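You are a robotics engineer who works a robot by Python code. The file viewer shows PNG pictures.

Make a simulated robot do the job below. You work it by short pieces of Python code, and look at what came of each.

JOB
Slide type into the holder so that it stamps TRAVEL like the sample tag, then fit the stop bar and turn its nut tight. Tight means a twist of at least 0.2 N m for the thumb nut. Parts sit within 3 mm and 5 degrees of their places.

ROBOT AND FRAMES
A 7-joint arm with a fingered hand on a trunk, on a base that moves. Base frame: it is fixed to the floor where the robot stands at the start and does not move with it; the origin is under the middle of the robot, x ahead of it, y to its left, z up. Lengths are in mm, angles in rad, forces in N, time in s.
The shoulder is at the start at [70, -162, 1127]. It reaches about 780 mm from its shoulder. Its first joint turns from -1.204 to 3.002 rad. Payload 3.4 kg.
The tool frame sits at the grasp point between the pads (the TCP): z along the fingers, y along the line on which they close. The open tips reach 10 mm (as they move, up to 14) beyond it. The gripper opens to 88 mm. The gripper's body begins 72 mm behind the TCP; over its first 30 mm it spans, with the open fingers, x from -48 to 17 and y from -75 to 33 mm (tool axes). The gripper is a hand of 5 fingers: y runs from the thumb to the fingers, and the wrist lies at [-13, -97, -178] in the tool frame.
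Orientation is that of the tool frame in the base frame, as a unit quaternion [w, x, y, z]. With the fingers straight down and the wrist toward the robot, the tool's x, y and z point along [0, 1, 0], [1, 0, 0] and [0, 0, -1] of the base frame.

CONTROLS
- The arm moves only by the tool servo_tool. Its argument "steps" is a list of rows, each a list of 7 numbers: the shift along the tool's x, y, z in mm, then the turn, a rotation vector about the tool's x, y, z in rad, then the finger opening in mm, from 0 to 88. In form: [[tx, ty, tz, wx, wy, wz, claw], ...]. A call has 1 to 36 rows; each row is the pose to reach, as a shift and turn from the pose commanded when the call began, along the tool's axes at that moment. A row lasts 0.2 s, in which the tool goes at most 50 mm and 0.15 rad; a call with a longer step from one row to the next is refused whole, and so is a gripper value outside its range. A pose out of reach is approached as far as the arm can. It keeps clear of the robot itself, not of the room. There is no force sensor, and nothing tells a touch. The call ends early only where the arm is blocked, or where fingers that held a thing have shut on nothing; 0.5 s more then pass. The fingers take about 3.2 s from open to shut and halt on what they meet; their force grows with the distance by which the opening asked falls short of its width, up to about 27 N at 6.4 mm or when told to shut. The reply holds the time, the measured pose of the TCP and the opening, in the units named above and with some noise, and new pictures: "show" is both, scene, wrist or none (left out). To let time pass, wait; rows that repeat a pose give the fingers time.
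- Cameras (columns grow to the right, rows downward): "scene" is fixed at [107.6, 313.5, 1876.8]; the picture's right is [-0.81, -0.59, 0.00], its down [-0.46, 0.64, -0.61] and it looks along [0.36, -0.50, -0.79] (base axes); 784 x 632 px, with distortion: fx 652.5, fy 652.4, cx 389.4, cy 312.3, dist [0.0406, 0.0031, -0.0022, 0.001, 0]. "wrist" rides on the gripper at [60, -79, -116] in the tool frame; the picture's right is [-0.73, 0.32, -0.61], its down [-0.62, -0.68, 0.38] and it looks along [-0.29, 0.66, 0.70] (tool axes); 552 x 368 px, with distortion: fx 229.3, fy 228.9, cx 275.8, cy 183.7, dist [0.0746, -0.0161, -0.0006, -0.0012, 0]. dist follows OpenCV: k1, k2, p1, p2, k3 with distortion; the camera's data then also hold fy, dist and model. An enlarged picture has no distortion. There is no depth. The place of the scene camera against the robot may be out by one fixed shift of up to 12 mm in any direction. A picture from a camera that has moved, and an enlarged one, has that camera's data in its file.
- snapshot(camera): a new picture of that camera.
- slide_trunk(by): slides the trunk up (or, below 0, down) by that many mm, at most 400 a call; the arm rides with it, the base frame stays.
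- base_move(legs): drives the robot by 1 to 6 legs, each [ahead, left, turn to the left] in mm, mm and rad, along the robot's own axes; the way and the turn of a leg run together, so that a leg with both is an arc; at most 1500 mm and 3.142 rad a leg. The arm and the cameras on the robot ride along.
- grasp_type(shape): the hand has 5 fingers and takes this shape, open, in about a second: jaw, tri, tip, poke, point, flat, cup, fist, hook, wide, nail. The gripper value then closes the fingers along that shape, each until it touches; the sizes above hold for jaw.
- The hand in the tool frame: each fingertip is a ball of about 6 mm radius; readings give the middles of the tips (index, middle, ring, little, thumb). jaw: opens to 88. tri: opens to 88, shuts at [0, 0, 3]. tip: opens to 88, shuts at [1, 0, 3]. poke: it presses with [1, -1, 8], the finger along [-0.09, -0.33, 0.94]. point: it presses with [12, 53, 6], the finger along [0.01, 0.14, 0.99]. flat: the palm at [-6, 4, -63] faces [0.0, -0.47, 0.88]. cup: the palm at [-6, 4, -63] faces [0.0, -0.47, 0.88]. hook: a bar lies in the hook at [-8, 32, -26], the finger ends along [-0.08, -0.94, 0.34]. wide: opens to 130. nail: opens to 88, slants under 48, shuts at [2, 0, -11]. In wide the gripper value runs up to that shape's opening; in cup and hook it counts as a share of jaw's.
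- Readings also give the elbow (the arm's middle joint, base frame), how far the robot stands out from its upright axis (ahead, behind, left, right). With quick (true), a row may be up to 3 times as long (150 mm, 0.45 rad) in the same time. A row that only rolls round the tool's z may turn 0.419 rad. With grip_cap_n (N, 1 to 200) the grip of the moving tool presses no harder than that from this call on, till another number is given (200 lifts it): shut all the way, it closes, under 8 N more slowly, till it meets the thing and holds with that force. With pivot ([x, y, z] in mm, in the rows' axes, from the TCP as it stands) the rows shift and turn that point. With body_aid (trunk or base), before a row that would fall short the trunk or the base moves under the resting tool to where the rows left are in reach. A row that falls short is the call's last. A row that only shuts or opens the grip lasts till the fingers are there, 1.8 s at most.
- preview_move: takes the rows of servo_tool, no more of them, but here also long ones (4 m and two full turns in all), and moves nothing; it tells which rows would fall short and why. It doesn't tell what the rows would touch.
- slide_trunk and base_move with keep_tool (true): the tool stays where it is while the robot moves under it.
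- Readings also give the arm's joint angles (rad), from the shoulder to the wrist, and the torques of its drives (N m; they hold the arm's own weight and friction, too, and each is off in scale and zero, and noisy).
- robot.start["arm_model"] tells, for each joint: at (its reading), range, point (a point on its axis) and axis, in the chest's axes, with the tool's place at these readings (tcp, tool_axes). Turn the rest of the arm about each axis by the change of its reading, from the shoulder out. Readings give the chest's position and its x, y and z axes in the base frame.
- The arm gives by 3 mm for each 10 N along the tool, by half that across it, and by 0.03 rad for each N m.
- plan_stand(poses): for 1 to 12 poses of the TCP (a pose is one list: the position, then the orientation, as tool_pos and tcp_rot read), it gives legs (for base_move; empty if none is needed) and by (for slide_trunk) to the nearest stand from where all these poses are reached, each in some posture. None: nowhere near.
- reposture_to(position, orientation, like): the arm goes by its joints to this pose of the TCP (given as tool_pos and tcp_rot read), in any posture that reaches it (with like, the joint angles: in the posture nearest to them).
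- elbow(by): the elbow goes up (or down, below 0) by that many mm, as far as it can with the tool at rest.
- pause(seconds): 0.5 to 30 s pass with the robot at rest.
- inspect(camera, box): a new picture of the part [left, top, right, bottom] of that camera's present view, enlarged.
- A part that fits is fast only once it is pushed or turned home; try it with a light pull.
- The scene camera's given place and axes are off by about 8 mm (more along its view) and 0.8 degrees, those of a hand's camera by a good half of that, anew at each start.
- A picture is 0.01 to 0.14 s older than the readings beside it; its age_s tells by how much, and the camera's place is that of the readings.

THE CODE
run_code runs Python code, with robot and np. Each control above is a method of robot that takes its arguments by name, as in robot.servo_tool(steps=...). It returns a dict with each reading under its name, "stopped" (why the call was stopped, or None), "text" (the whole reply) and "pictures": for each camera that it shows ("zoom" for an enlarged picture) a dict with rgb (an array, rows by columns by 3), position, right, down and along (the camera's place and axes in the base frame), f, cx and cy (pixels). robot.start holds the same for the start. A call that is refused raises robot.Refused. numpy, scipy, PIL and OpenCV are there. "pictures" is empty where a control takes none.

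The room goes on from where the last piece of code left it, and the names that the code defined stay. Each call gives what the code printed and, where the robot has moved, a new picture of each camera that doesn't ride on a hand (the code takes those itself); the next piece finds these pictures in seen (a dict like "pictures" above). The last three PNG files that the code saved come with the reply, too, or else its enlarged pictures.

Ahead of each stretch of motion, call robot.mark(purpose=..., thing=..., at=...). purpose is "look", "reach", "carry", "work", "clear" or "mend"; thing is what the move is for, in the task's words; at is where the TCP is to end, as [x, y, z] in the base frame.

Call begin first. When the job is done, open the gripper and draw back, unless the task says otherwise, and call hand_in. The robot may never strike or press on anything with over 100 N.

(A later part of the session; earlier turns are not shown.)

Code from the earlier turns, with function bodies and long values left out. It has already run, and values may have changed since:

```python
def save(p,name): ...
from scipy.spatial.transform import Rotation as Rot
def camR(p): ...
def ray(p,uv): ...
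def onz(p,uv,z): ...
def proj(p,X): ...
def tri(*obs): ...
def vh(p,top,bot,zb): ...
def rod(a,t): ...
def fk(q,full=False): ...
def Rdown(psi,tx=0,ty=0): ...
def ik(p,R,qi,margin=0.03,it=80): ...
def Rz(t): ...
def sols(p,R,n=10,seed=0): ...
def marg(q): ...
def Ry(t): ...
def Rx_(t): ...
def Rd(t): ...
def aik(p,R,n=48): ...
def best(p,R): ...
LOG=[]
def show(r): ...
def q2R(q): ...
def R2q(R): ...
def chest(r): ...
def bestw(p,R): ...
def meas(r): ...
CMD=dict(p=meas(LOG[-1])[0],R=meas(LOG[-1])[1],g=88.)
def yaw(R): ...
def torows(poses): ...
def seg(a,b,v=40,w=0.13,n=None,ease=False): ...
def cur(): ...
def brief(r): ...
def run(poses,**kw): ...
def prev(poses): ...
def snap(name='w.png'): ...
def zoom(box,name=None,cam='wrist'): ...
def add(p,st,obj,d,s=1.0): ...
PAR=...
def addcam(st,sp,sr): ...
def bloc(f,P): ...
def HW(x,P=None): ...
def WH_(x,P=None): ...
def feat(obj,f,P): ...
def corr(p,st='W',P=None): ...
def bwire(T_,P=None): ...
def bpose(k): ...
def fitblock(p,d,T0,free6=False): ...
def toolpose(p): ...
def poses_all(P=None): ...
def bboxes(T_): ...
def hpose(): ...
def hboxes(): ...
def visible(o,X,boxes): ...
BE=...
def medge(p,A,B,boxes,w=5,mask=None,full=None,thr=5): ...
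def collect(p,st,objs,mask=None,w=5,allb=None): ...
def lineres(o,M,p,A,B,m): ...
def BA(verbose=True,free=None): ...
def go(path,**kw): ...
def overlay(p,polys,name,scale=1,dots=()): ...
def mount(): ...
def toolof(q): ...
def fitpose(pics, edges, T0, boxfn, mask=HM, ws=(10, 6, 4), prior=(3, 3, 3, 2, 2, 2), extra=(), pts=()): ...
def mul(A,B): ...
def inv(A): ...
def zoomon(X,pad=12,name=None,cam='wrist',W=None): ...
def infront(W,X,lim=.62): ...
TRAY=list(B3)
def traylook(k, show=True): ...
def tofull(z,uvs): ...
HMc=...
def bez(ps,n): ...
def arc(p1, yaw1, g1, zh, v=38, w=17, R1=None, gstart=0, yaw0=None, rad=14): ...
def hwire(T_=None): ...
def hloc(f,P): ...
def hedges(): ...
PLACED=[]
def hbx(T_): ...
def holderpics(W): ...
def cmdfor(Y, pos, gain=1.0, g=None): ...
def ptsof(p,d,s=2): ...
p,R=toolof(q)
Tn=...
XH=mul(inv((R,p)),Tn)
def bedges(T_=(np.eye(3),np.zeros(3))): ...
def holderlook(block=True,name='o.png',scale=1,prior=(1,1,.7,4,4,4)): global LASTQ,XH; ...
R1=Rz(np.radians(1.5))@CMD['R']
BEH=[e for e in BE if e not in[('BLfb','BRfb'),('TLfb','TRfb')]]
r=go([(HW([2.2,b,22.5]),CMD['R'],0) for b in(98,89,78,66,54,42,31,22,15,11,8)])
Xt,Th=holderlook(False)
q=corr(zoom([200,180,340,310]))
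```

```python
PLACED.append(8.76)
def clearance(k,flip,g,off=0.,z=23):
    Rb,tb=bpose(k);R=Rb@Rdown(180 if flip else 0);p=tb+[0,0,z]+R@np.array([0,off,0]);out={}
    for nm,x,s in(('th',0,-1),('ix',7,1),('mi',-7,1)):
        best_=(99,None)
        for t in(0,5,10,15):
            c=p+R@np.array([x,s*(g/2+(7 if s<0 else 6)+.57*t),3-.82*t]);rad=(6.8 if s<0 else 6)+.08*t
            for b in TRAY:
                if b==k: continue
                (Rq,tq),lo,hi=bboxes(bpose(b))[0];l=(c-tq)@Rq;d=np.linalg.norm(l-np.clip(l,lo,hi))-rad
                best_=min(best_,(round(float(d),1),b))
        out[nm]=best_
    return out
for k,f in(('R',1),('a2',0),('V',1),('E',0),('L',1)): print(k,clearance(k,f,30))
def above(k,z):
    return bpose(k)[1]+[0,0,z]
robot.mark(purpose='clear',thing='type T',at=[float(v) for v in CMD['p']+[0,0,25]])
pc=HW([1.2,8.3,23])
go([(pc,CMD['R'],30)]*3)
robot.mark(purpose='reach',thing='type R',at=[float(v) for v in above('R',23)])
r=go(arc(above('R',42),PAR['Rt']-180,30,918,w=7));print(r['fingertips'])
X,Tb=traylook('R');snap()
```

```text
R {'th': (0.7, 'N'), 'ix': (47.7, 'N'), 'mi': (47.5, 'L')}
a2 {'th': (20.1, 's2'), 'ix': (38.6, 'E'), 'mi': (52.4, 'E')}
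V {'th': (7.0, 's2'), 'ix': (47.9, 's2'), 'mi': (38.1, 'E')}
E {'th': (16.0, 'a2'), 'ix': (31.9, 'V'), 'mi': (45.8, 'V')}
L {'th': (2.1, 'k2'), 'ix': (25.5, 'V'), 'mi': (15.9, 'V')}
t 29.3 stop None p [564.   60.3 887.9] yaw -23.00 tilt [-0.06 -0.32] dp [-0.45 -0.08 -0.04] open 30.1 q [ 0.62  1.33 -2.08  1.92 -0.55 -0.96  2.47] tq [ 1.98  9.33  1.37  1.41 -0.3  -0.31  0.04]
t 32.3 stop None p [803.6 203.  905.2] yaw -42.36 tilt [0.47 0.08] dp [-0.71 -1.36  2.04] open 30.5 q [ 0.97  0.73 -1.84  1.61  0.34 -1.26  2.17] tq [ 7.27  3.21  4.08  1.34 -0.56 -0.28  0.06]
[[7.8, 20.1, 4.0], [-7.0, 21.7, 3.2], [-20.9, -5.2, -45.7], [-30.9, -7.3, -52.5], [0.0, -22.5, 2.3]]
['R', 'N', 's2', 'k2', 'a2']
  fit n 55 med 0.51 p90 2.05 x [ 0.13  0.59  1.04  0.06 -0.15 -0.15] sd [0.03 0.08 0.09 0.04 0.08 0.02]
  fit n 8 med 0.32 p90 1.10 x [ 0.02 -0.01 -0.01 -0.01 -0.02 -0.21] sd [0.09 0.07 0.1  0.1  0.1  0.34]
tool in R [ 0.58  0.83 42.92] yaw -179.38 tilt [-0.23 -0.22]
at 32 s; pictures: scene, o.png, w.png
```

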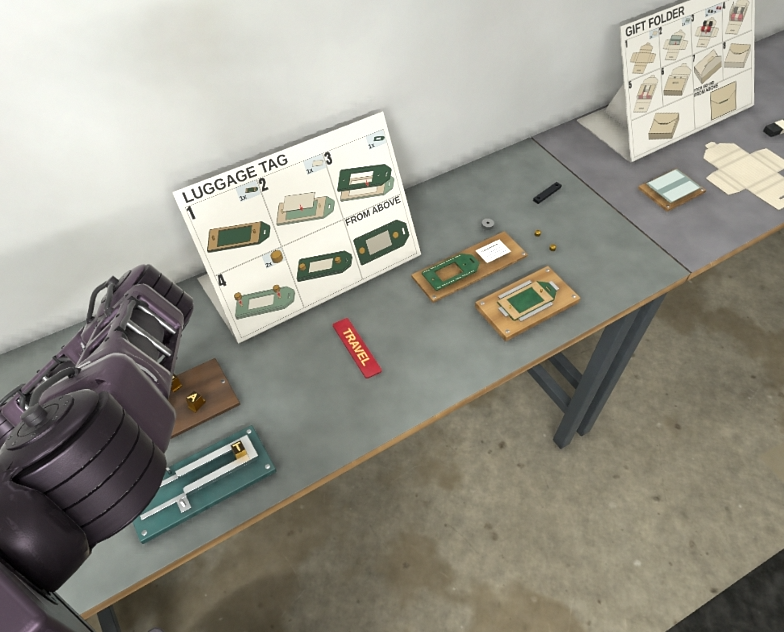

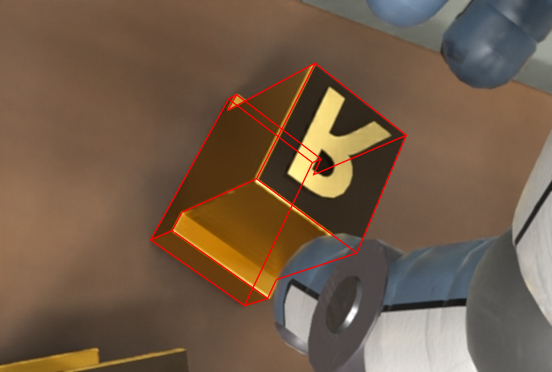

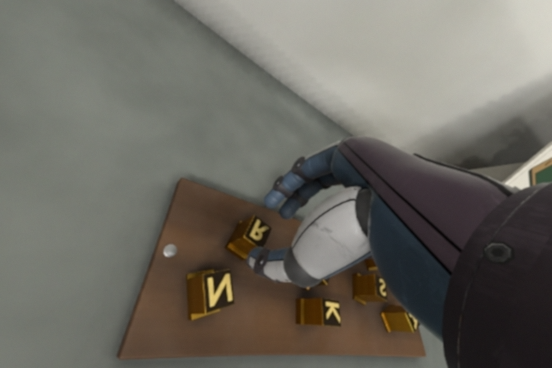

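```python
def pick(k,X,flip,off=1.2,zg=23.3):
    Rb,tb=bpose(k);s=-1 if flip else 1
    dy=(180 if flip else 0)-yaw(X[0]);dy=(dy+180)%360-180
    R1=Rz(np.radians(dy))@CMD['R'];p0=CMD['p'].copy();f=lambda o,z:p0+Rb@(np.array([s*o,0,z])-X[1])
    r=go([(f(off,37),R1,CMD['g']),(f(off,29),R1,CMD['g']),(f(off,zg),R1,CMD['g']),(f(1.2,zg),R1,26),(f(1.2,zg),R1,0)]);print(r['fingertips'])
    return r
pick('R',X,True,2.3)
BEH=list(BE)
q=corr(zoom([220,198,310,274]));overlay(q,[],'o.png',2)
path=arc(HW([-1,135,23.3+7]),PAR['hyaw']+180,0,922,w=7.4);print(len(path))
pv=prev(path)
```

```text
t 34.8 stop None p [806.7 204.5 884.4] yaw -43.12 tilt [0.47 0.08] dp [0.52 0.73 0.86] open 18.0 q [ 0.93  0.69 -1.83  1.52  0.32 -1.22  2.18] tq [ 6.14  3.39  3.17  1.03 -0.03 -0.06 -0.01]
[[6.5, 14.1, 3.5], [-6.7, 14.2, 2.0], [-21.3, -6.2, -54.1], [-30.9, -5.4, -57.5], [-0.3, -13.9, 2.0]]
34
would fall short: row 29, 30, 31, 32, 33, 34 (row 29: the arm would meet the robot's body; short by 3.0 mm and 2.688 rad; another posture of the arm reaches the last pose; with body_aid the robot looks for a place from which the rows are in reach)
fingertips at the last pose, as now bent (base frame): [[594.0, 177.0, 892.0], [600.0, 190.0, 893.0], [623.0, 195.0, 949.0], [626.0, 205.0, 953.0], [622.0, 173.0, 893.0]]
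at 35 s; pictures: scene, o.png
```

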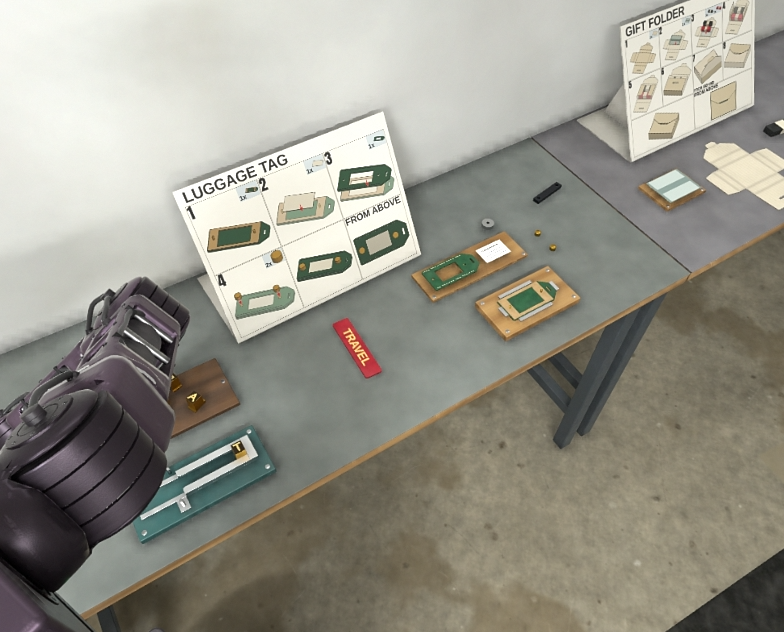

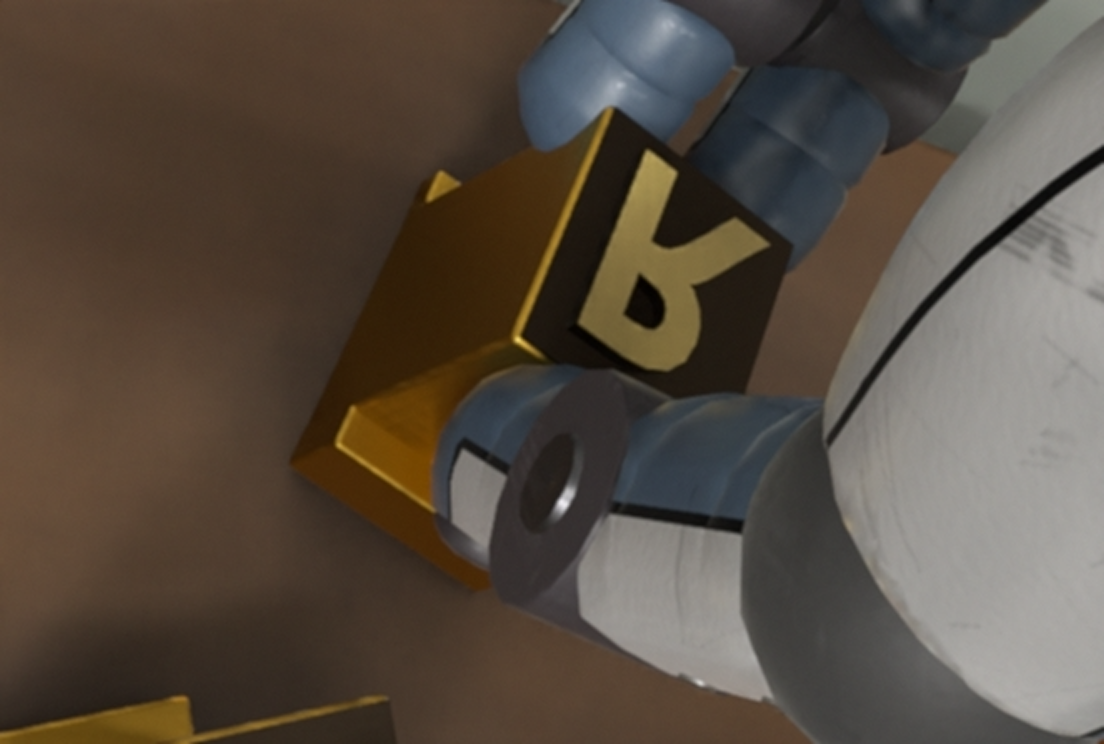

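```python
def torows(poses):
    p0,R0_=CMD['p'],CMD['R'];out=[];last=np.zeros(3)
    for p,R,g in poses:
        v=Rot.from_matrix(R0_.T@R).as_rotvec();n=np.linalg.norm(v)
        if n>1 and np.linalg.norm(v-last)>np.linalg.norm(v*(1-2*np.pi/n)-last): v=v*(1-2*np.pi/n)
        last=v;out.append([*map(float,R0_.T@(np.array(p)-p0)),*map(float,v),float(g)])
    return out
pv=prev(path)
pv=prev(path[1::2]+[(HW([-1,125,23]),path[-1][1],0),(HW([-1,26,23]),path[-1][1],0),(HW([-1,26,55]),path[-1][1],0)])
def nominalXH(flip): return inv((Rdown(180 if flip else 0),np.array([-1.2 if flip else 1.2,0,23.3])))
p,R=toolof(q);XH=nominalXH(True)
Tn=fitpose([q],bedges(),mul((R,p),XH),bboxes,ws=(0,),prior=(2,2,1,3,3,5),pts=ptsof(q,dict(BR=(610,105),BL=(794,246),TR=(517,339),TRft=(339,443),TRfb=(290,463),TLfb=(476,593),BRft=(440,169),TRfi=(353,405))))
def pr(T_): print(T_[1],Rot.from_matrix(T_[0]).as_rotvec(degrees=True))
pr(mul(inv(XH),mul(inv((R,p)),Tn)))
Ta=fitpose([q],bedges(),mul((R,p),XH),bboxes,mask=HMc,ws=(14,9,5,3),prior=(1,1,.7,2,2,4));pr(mul(inv(XH),mul(inv((R,p)),Ta)))
XH=mul(inv((R,p)),Tn);print(XH[1])
```

```text
every row is in reach
fingertips at the last pose, as now bent (base frame): [[594.0, 177.0, 892.0], [600.0, 190.0, 893.0], [623.0, 195.0, 949.0], [626.0, 205.0, 953.0], [622.0, 173.0, 893.0]]
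every row is in reach
fingertips at the last pose, as now bent (base frame): [[553.0, 76.0, 916.0], [558.0, 89.0, 917.0], [582.0, 94.0, 973.0], [585.0, 104.0, 977.0], [581.0, 72.0, 917.0]]
  fit n 0 med 0.42 p90 1.78 x [-1.15  0.87 -0.11  0.31  0.21  1.2 ] sd [0.26 0.2  0.43 0.29 0.31 0.29]
[-1.2   0.94 -0.11] [0.31 0.21 1.2 ]
  fit n 9 med 0.22 p90 0.55 x [-0.88  0.67  0.18 -0.   -0.39  0.87] sd [0.21 0.17 0.36 0.32 0.29 0.35]
[-0.8   0.67  0.18] [-0.   -0.39  0.87]
[-0.94 -0.   23.41]
at 35 s; pictures: scene
```

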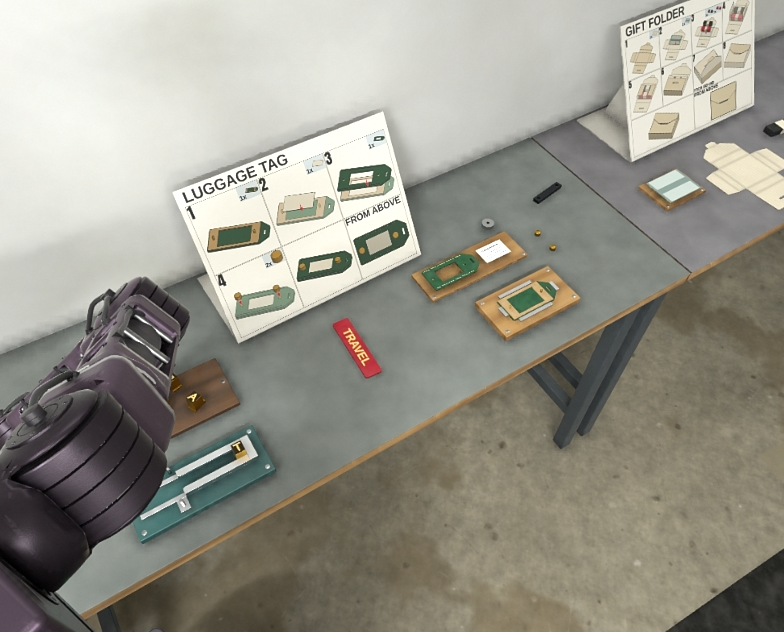

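```python
def overbay(flip,b=133,z=6.5,zh=923):
    Tt=mul(mul(hpose(),(np.eye(3),np.array([0,b,z]))),inv(XH));y1=yaw(Tt[0])
    return arc(Tt[1],y1,0,zh,w=7.4)
robot.mark(purpose='carry',thing='type R',at=[float(v) for v in HW([0,126,23.4])])
r=go(overbay(True));print(r['fingertips'])
Y,Th=holderlook(scale=2,prior=(.5,.5,.3,2,2,3));snap()
```

```text
t 42.2 stop None p [611.4 173.7 894.8] yaw 156.49 tilt [0.13 0.22] dp [ 0.97 -1.73 -0.05] open 17.4 q [ 1.15  0.9  -2.19  1.55 -1.2   0.98  0.8 ] tq [6.87 4.19 2.9  1.07 0.29 0.31 0.07]
[[6.5, 14.1, 3.5], [-6.7, 14.2, 2.0], [-20.7, -4.1, -54.6], [-30.7, -4.7, -58.8], [-0.3, -13.9, 2.0]]
  fit n 8 med 0.28 p90 1.47 x [ 0.29 -0.06 -0.17 -0.55 -1.78  0.19] sd [0.16 0.14 0.24 0.39 0.32 0.39]
  fit n 25 med 0.19 p90 0.45 x [ 2.45 -0.32  1.39  0.01  0.11 -0.08] sd [0.23 0.16 0.42 0.2  0.21 0.12]
tool in holder [ -1.54 132.4   29.33] yaw 178.97 cmd [ -0.11 132.19  29.91] read [  1.45 130.96  29.86]
in hand [-0.77 -0.69 23.57] block in holder [ -0.79 133.25   5.76] [-0.01 -1.68  0.35]
at 42 s; pictures: scene, o.png, w.png
```

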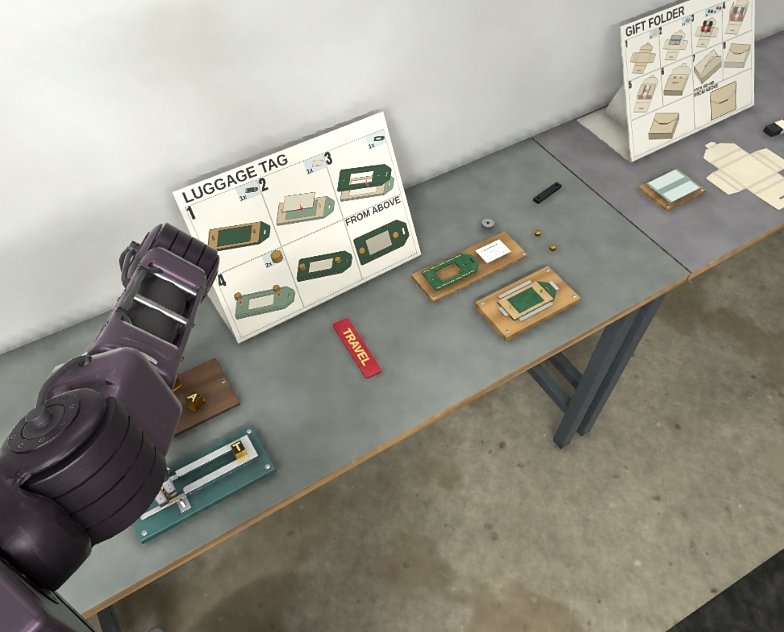

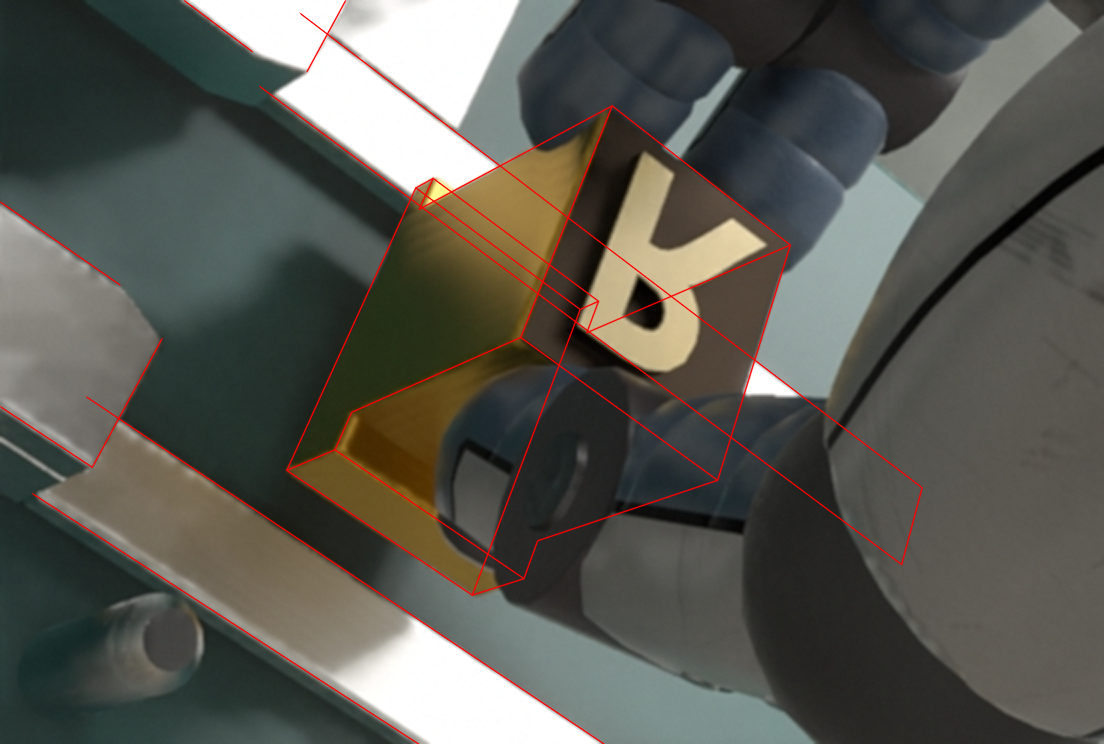

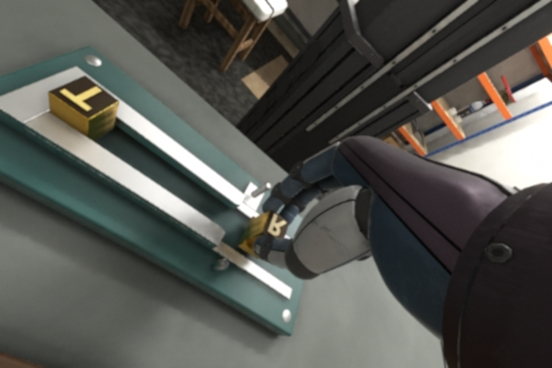

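```python
def lower(Y,gain=.7):
    b=Y[1][1]
    return go([cmdfor(Y,[0,b-1,4],gain),cmdfor(Y,[0,b-2.5,1.6],gain),cmdfor(Y,[0,b-5,-.1],gain)])
r=lower(Y);print(r['fingertips'])
Y,Th=holderlook(scale=2,prior=(.5,.5,.3,2,2,3))
```

```text
t 43.0 stop None p [608.5 171.3 889.7] yaw 155.92 tilt [-0.66  0.39] dp [-1.2   0.98  0.7 ] open 17.4 q [ 1.12  0.89 -2.17  1.51 -1.17  0.99  0.76] tq [6.23 4.48 2.31 0.78 0.09 0.37 0.04]
[[6.5, 14.1, 3.5], [-6.7, 14.2, 2.0], [-20.7, -4.1, -54.6], [-30.7, -4.7, -58.8], [-0.3, -13.9, 2.0]]
  fit n 7 med 0.33 p90 0.73 x [ 0.07  0.12  0.11  0.04 -0.12 -0.2 ] sd [0.18 0.15 0.24 0.44 0.38 0.42]
  fit n 26 med 0.18 p90 0.55 x [ 2.33 -1.38  1.34  0.02  0.08  0.03] sd [0.19 0.16 0.31 0.16 0.18 0.11]
tool in holder [ -1.34 127.47  23.33] yaw 178.38 cmd [  1.16 127.19  24.06] read [ -0.32 127.64  24.76]
in hand [-0.9  -0.79 23.45] block in holder [ -0.82 128.41  -0.12] [-0.06 -1.   -0.43]
at 43 s; pictures: scene, o.png
```

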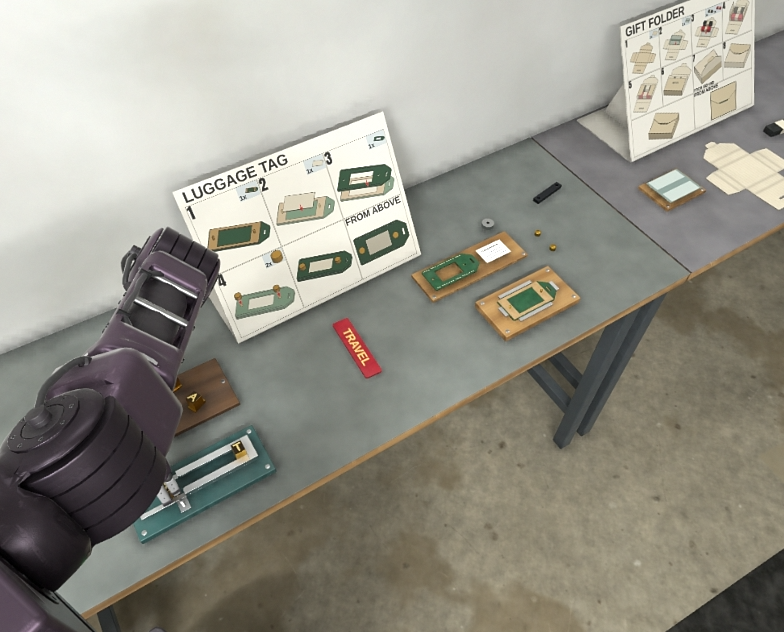

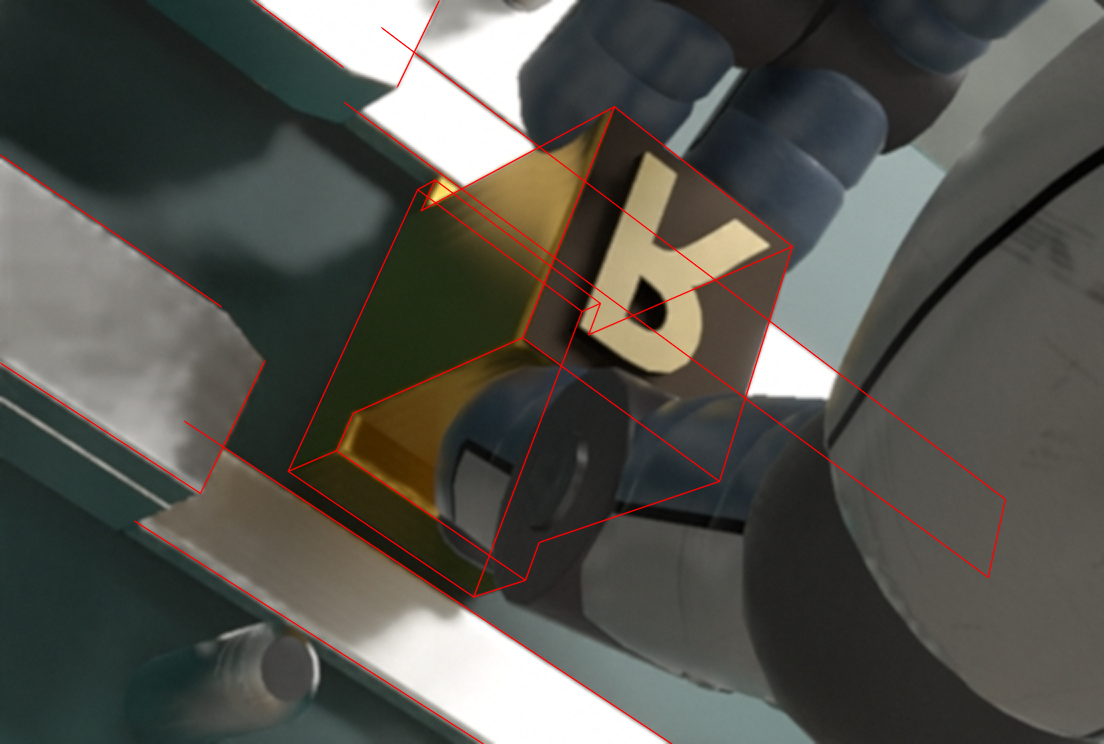

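```python
def slide(Y,bend,name,lat=.5,dz=-.25):
    c=WH_(CMD['p']);a=c[0]-lat*Y[1][0];z=c[2]-max(Y[1][2],-.2)*.7+dz;db=c[1]-Y[1][1];R1=CMD['R'].copy();X0=XH
    robot.mark(purpose='work',thing='type '+name,at=[float(v) for v in HW([a,bend+db,z])])
    r=go([(HW([a,b+db,z]),R1,0) for b in(124,120.5,117.5,114,110)]);print(r['fingertips'])
    Y1,Th=holderlook(scale=1,prior=(.7,.7,.4,3,2,3),name='o1.png')
    d=mul(inv(X0),XH);ang=np.degrees(Rot.from_matrix(d[0]).magnitude());print('moved in hand',d[1],ang)
    if Y1[1][1]>112.5 or ang>4: raise RuntimeError('check entry')
    db=WH_(CMD['p'])[1]-Y1[1][1];a-=.4*Y1[1][0];e=bend-.8
    n=int(np.ceil((110-e)/11))+2;s=np.arange(1,n+1)/n;s=.35*s+.65*(3*s**2-2*s**3)
    r=go([(HW([a,110+(e-110)*t+db,z+.1]),R1,0) for t in s]);print(r['fingertips'])
    Xt,Th=holderlook(False);q=corr(zoom([190,170,340,300]));overlay(q,hwire(Th)+sum([bwire(mul(Th,(np.eye(3),np.array([0,b,0]))))[:1] for b in PLACED+[bend]],[]),'o.png',2)
    return Xt,Th
Xt,Th=slide(Y,8.76+17.7,'R')
z=zoom([200,415,280,485],'z.png','scene')
```

```text
t 44.4 stop None p [601.1 153.4 889.3] yaw 155.92 tilt [-0.66  0.39] dp [-1.96  0.26  0.47] open 17.5 q [ 1.11  0.93 -2.17  1.5  -1.17  0.99  0.71] tq [ 5.36  5.26  1.81  0.23 -0.22  0.26  0.06]
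[[6.5, 14.1, 3.5], [-6.7, 14.2, 2.0], [-20.7, -4.1, -54.6], [-30.7, -4.7, -58.8], [-0.3, -13.9, 2.0]]
  fit n 6 med 0.16 p90 0.70 x [-0.34  0.17  0.1  -0.24  0.69 -0.24] sd [0.32 0.22 0.33 0.47 0.52 0.39]
  fit n 16 med 0.23 p90 0.36 x [ 2.74 -0.79  0.71 -0.01  0.1   0.18] sd [0.28 0.65 0.48 0.21 0.23 0.13]
tool in holder [  0.06 108.22  23.38] yaw 178.38 cmd [  1.57 108.78  23.89] read [ -0.34 108.27  24.36]
in hand [-1.01 -0.29 23.37] block in holder [  0.11 109.37   0.02] [-0.05 -0.35 -0.68]
moved in hand [-0.49  0.12  0.1 ] 0.7623396971102456
t 46.6 stop None p [569.7  76.1 889.3] yaw 155.92 tilt [-0.66  0.39] dp [-1.44  0.34  0.37] open 17.5 q [ 1.07  1.09 -2.16  1.43 -1.16  1.03  0.5 ] tq [ 4.3   7.43  1.92 -0.97 -0.34  0.47  0.06]
[[6.5, 14.1, 3.5], [-6.7, 14.2, 2.0], [-20.7, -4.1, -54.6], [-30.7, -4.7, -58.8], [-0.3, -13.9, 2.0]]
  fit n 23 med 0.20 p90 0.48 x [ 2.49 -1.93  0.97  0.1  -0.08 -0.02] sd [0.14 0.24 0.25 0.11 0.16 0.07]
tool in holder [-0.6  26.03 23.37] yaw 178.46 cmd [ 1.53 25.06 23.99] read [ 0.07 24.83 24.36]
at 47 s; pictures: scene, o1.png, o.png, z.png
```

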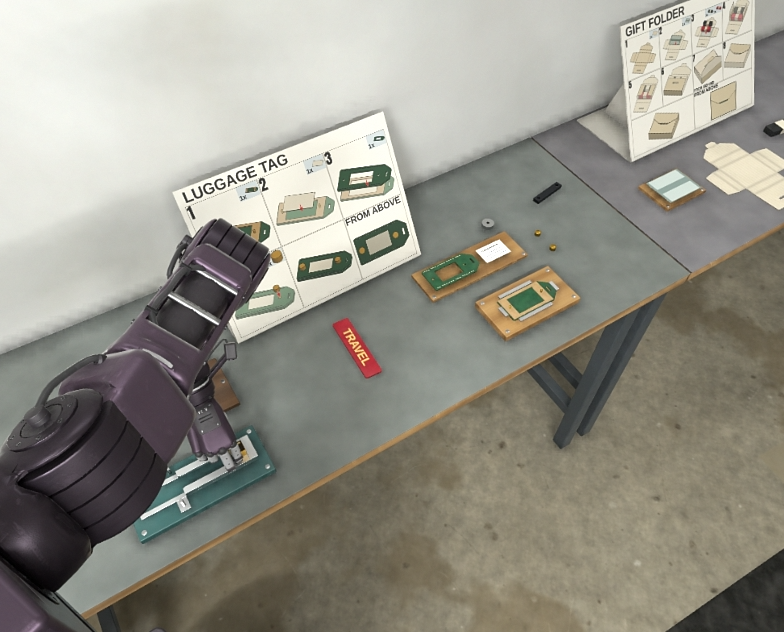

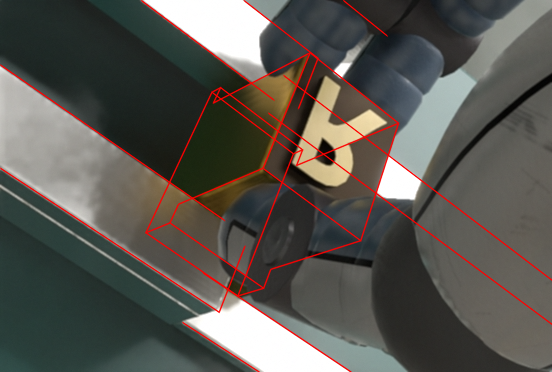

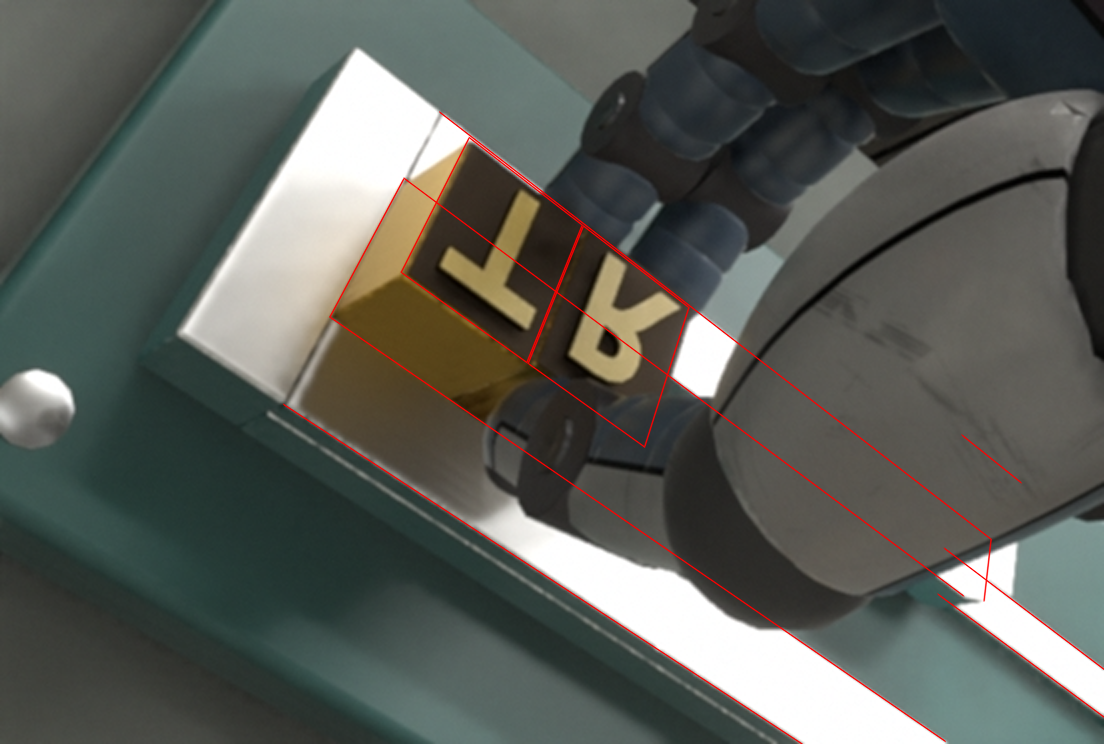

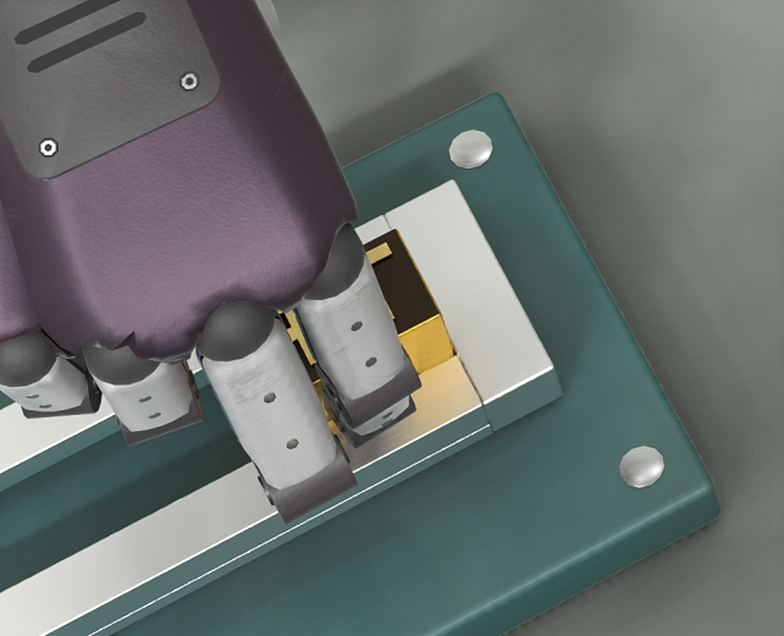

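```python
PLACED.append(26.5);TRAY.remove('R');print(clearance('a2',1,30))
def letgo(name):
    robot.mark(purpose='clear',thing='type '+name,at=[float(v) for v in CMD['p']+[0,0,25]])
    go([(CMD['p'],CMD['R'],30)])
def reach(k,name,flip):
    y1=PAR[k+'t']+(180 if flip else 0);y1=(y1+120)%360-120
    robot.mark(purpose='reach',thing='type '+name,at=[float(v) for v in above(k,23)])
    r=go(arc(above(k,41)+Rdown(y1)@[0,1.2,0],y1,30,914,w=7.4));print(r['fingertips'])
    return traylook(k)
letgo('R');X,Tb=reach('a2','A',True);snap();z=zoom([200,415,280,485],'z.png','scene')
```

```text
{'th': (44.8, 'E'), 'ix': (27.9, 's2'), 'mi': (14.3, 's2')}
t 48.0 stop None p [570.   75.9 889.5] yaw 155.92 tilt [-0.76  0.33] dp [-1.14  0.14  0.57] open 28.6 q [ 1.07  1.09 -2.16  1.43 -1.16  1.03  0.5 ] tq [5.   5.13 2.49 0.11 0.21 0.39 0.06]
t 51.6 stop None p [693.6  36.9 903. ] yaw 92.52 tilt [0.34 0.12] dp [ 1.11 -1.3   0.84] open 28.6 q [ 0.93  1.04 -1.88  0.88 -0.49  1.06  0.77] tq [ 6.17  7.29  2.86 -1.1   0.3   0.38  0.05]
[[7.0, 21.1, 3.0], [-7.0, 21.4, 4.4], [-21.5, -6.1, -47.6], [-29.7, -5.8, -51.4], [-1.2, -21.6, 3.3]]
['a2']
  fit n 9 med 0.31 p90 1.14 x [ 0.21 -1.83  0.2  -0.18  0.15 -0.42] sd [0.18 0.25 0.46 0.22 0.22 0.29]
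  fit n 9 med 0.34 p90 0.97 x [ 0.01 -0.01  0.   -0.01 -0.02 -0.26] sd [0.08 0.07 0.1  0.1  0.1  0.33]
tool in a2 [-0.59  0.29 40.88] yaw -179.02 tilt [-0.35  0.47]
at 52 s; pictures: scene, o.png, w.png, z.png
```

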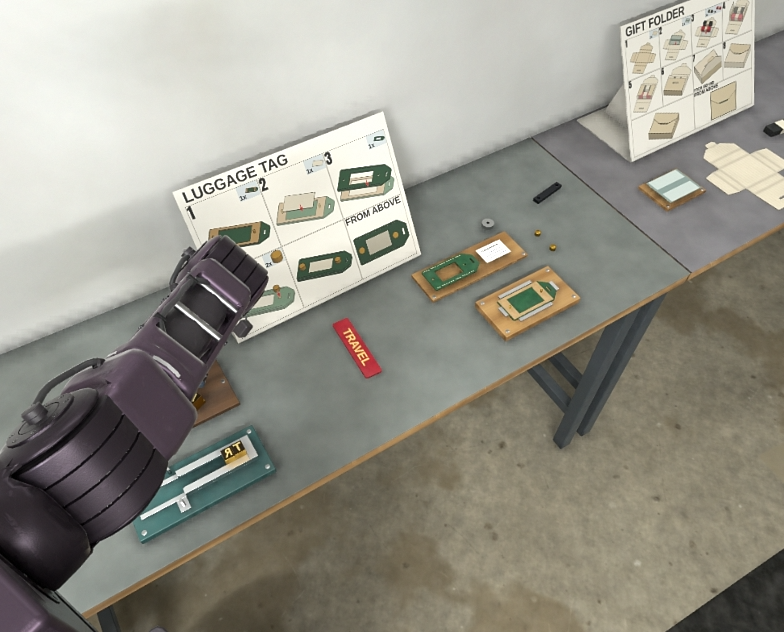

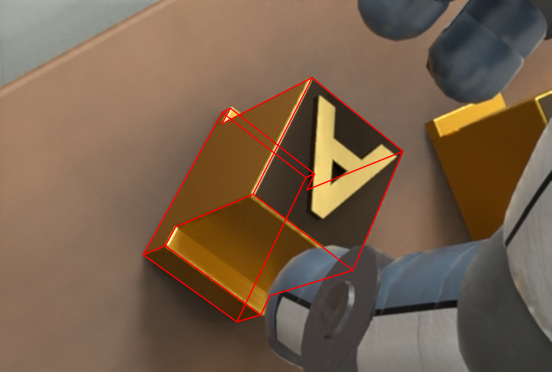

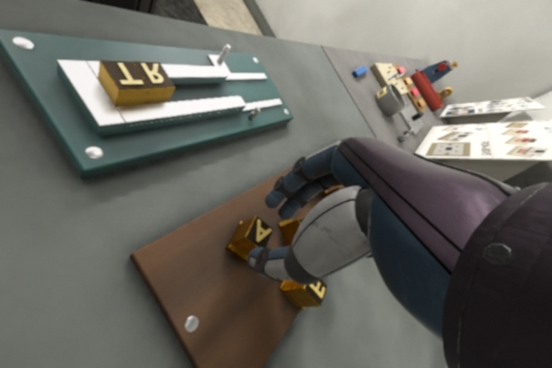

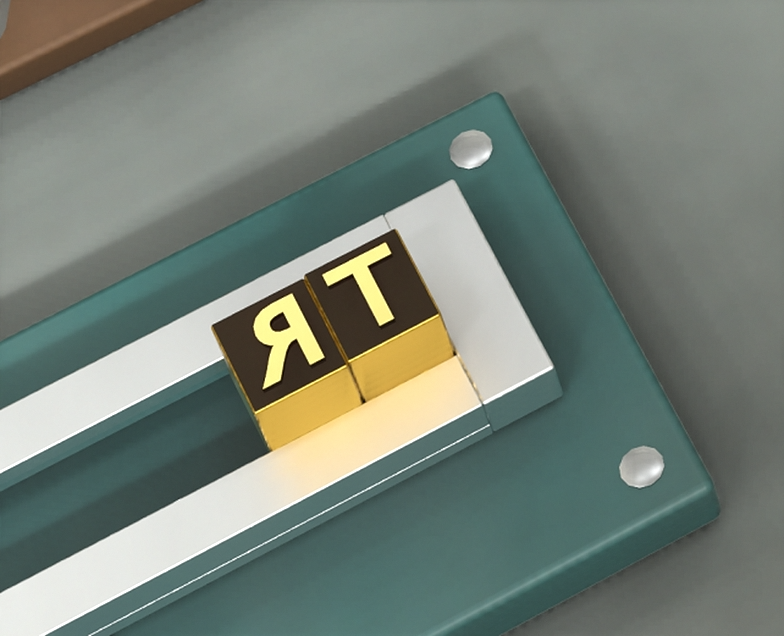

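```python
def inhand(flip):
    global XH
    q=corr(zoom([220,198,310,274]));p,R=toolof(q);X0=nominalXH(flip)
    Ta=fitpose([q],bedges(),mul((R,p),X0),bboxes,mask=HMc,ws=(16,10,5,3),prior=(1,1,.6,2,2,4));d=mul(inv(X0),mul(inv((R,p)),Ta));pr(d)
    XH=mul(inv((R,p)),Ta);overlay(q,bwire(Ta),'o1.png')
    if np.linalg.norm(d[1])>3 or Rot.from_matrix(d[0]).magnitude()>.1 or not 12<LOG[-1]['opening']<22: raise RuntimeError('check grip')
pick('a2',X,True);inhand(True);TRAY.remove('a2')
robot.mark(purpose='carry',thing='type A',at=[float(v) for v in HW([0,126,23.4])])
r=go(overbay(True));print(r['fingertips'])
Y,Th=holderlook(scale=2,prior=(.5,.5,.3,2,2,3))
```

```text
t 54.1 stop None p [691.4  38.3 884.4] yaw 91.49 tilt [0.22 0.35] dp [-0.78 -0.5  -0.18] open 16.2 q [ 0.86  0.99 -1.85  0.79 -0.45  1.07  0.73] tq [ 6.02  8.7   2.73 -1.12  0.38  0.43  0.03]
[[6.5, 13.9, 3.1], [-7.9, 13.8, 3.7], [-21.5, -5.8, -50.2], [-30.0, -5.7, -56.2], [0.2, -13.9, 2.1]]
  fit n 9 med 0.30 p90 0.63 x [-0.41  1.67  0.43 -0.64 -1.19 -1.04] sd [0.2  0.16 0.34 0.3  0.31 0.34]
[-0.15  1.52  0.43] [-0.64 -1.19 -1.04]
t 58.0 stop None p [609.1 173.  894. ] yaw 158.65 tilt [0.12 0.22] dp [-0.55 -1.69 -0.31] open 14.5 q [ 1.13  0.9  -2.15  1.55 -1.23  1.01  0.79] tq [6.21 3.63 3.03 0.77 0.35 0.31 0.02]
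[[7.1, 13.1, 2.7], [-7.9, 13.8, 3.7], [-21.4, -4.1, -55.3], [-31.9, -4.3, -59.6], [-1.0, -13.9, 1.3]]
  fit n 7 med 0.44 p90 2.32 x [-0.    0.34 -0.01 -0.01  0.59  2.04] sd [0.18 0.15 0.24 0.42 0.64 0.45]
  fit n 25 med 0.21 p90 0.49 x [ 1.94 -1.35  0.66 -0.    0.11  0.03] sd [0.25 0.16 0.43 0.21 0.21 0.12]
tool in holder [ -1.02 129.92  28.04] yaw -179.01 cmd [ -0.55 131.21  29.37] read [ -0.41 129.44  29.06]
in hand [-1.86 -0.92 22.88] block in holder [ -0.1  131.86   5.17] [-0.49 -0.66  1.99]
at 58 s; pictures: scene, o1.png, o.png
```

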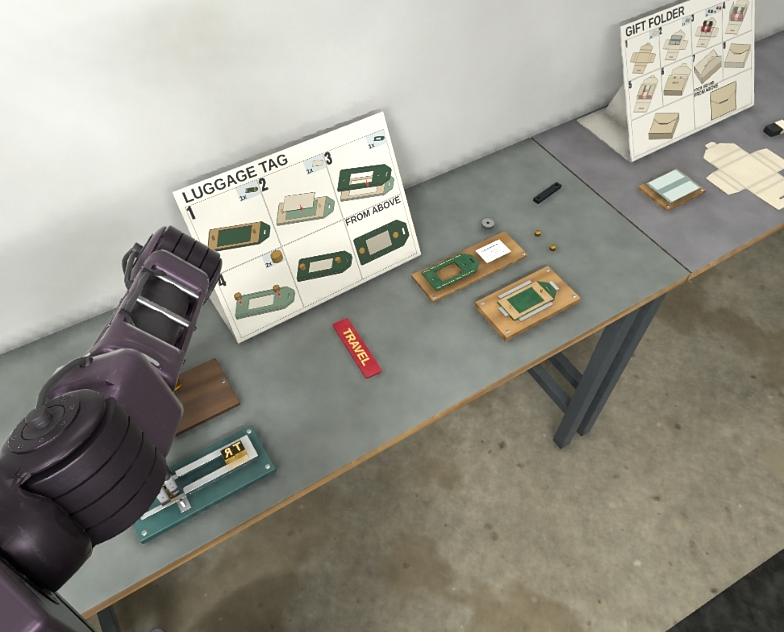

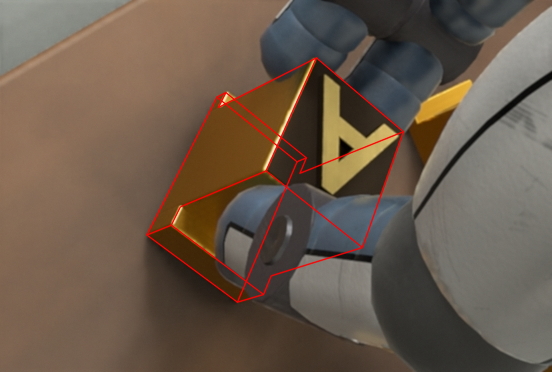

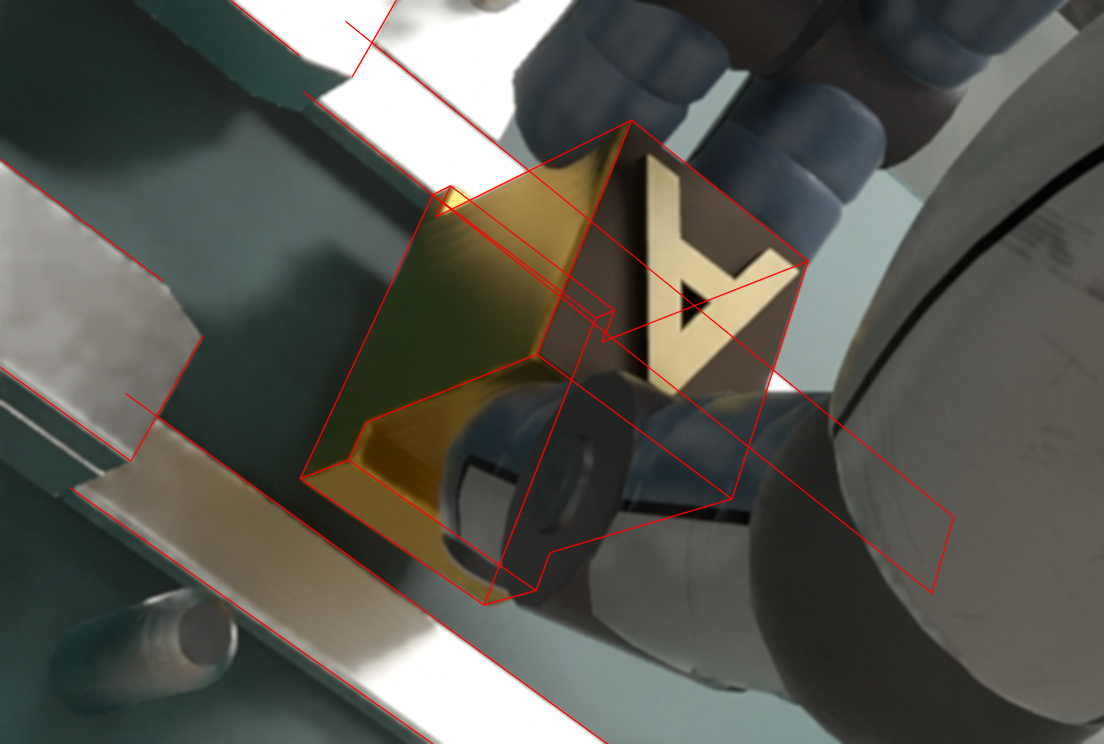

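```python
def lower(Y,gain=.85,a=0.3):
    b=Y[1][1]
    r=go([cmdfor(Y,[a,b-1,3.8],gain),cmdfor(Y,[a,b-2.5,1.6],gain),cmdfor(Y,[a,b-4.5,-.1],gain)]);print(r['fingertips'])
    Y,Th=holderlook(scale=1,prior=(.5,.5,.4,2,2,3),name='o2.png')
    if Y[1][2]>1.0 or abs(Y[1][0])>1.3 or Rot.from_matrix(Y[0]).magnitude()>.055: raise RuntimeError('check landing')
    return Y
Y=lower(Y)
Xt,Th=slide(Y,8.76+2*17.55-.4,'A')
```

```text
t 59.5 stop None p [608.1 169.1 887.7] yaw 157.00 tilt [-0.19  0.7 ] dp [-0.31 -1.08 -1.34] open 15.3 q [ 1.1   0.91 -2.14  1.52 -1.21  1.    0.76] tq [6.15 4.38 2.72 1.01 0.29 0.32 0.04]
[[7.1, 13.1, 2.7], [-7.9, 13.8, 3.7], [-21.4, -4.1, -55.3], [-31.9, -4.3, -59.6], [-1.0, -13.9, 1.3]]
  fit n 6 med 0.29 p90 0.69 x [-0.02 -0.18  0.11 -0.42  0.23 -0.25] sd [0.2  0.17 0.28 0.47 0.72 0.42]
  fit n 26 med 0.18 p90 0.47 x [ 1.54 -2.1   0.28  0.02  0.08  0.06] sd [0.19 0.17 0.32 0.16 0.18 0.11]
tool in holder [ -1.65 126.64  22.68] yaw 179.49 cmd [  0.02 126.56  24.1 ] read [  0.15 125.45  22.76]
in hand [-1.59 -0.86 22.77] block in holder [ -0.92 128.41  -0.08] [-0.62 -0.01  0.25]
t 60.9 stop None p [603.  153.4 888.7] yaw 157.00 tilt [-0.25  0.8 ] dp [ 1.18  0.41 -0.14] open 13.7 q [ 1.1   0.95 -2.14  1.51 -1.21  1.01  0.72] tq [4.4  5.21 1.45 0.96 0.06 0.7  0.17]
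[[6.4, 7.5, 2.1], [-9.0, 14.3, 2.8], [-21.4, -4.1, -55.3], [-31.9, -4.3, -59.6], [0.4, -11.6, 2.7]]
Traceback (most recent call last):
  File "code47", line 6, in slide
    Y1,Th=holderlook(scale=1,prior=(.7,.7,.4,3,2,3),name='o1.png')
          ~~~~~~~~~~^^^^^^^^^^^^^^^^^^^^^^^^^^^^^^^^^^^^^^^^^^^^^^
  File "code39", line 10, in holderlook
    Tb=fitpose([q],bedges(),mul((R,p),XH),bboxes,mask=HMc,ws=(14,9,5,3),prior=prior);XH=mul(inv((R,p)),Tb);ex=bboxes(Tb)
  File "code31", line 23, in fitpose
    s=least_squares(res,x,x_scale='jac');x=s.x
  File "code31", line 19, in res
    R,t=mk(x);d=np.concatenate([lineres(p['position'],Mc,p,R@a+t,R@b+t,m) for p,Mc,a,b,m in M]+[proj(p,R@a+t)[0]-uv for p,a,uv in pts])
                ~~~~~~~~~~~~~~^^^^^^^^^^^^^^^^^^^^^^^^^^^^^^^^^^^^^^^^^^^^^^^^^^^^^^^^^^^^^^^^^^^^^^^^^^^^^^^^^^^^^^^^^^^^^^^^^^^^^^^^^
ValueError: need at least one array to concatenate
at 61 s; pictures: scene, o2.png
```

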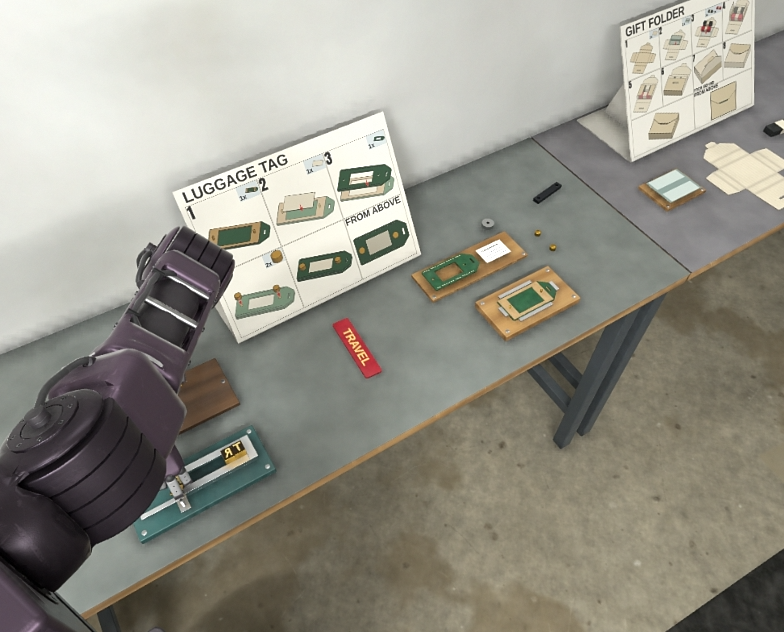

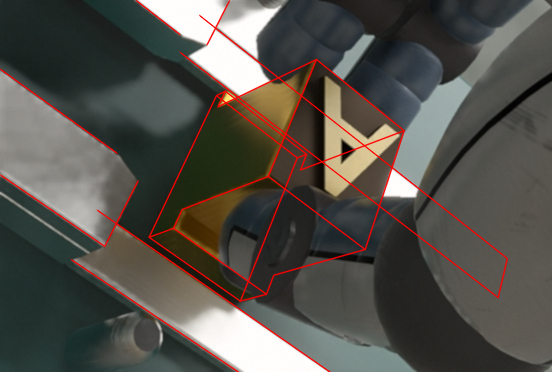

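```python
Xt,Th=holderlook(False)
q=corr(zoom([220,198,310,274]));overlay(q,[],'o.png',2);z=zoom([155,460,210,515],'z.png','scene')
```

```text
fit n 14 med 0.14 p90 0.27 x [ 1.67 -0.01  0.35 -0.01  0.04 -0.06] sd [0.28 0.68 0.5  0.23 0.24 0.13]
tool in holder [ -0.45 108.3   23.33] yaw 179.47 cmd [  0.48 108.16  23.9 ] read [  1.41 108.99  23.76]
at 61 s; pictures: o.png, z.png
```

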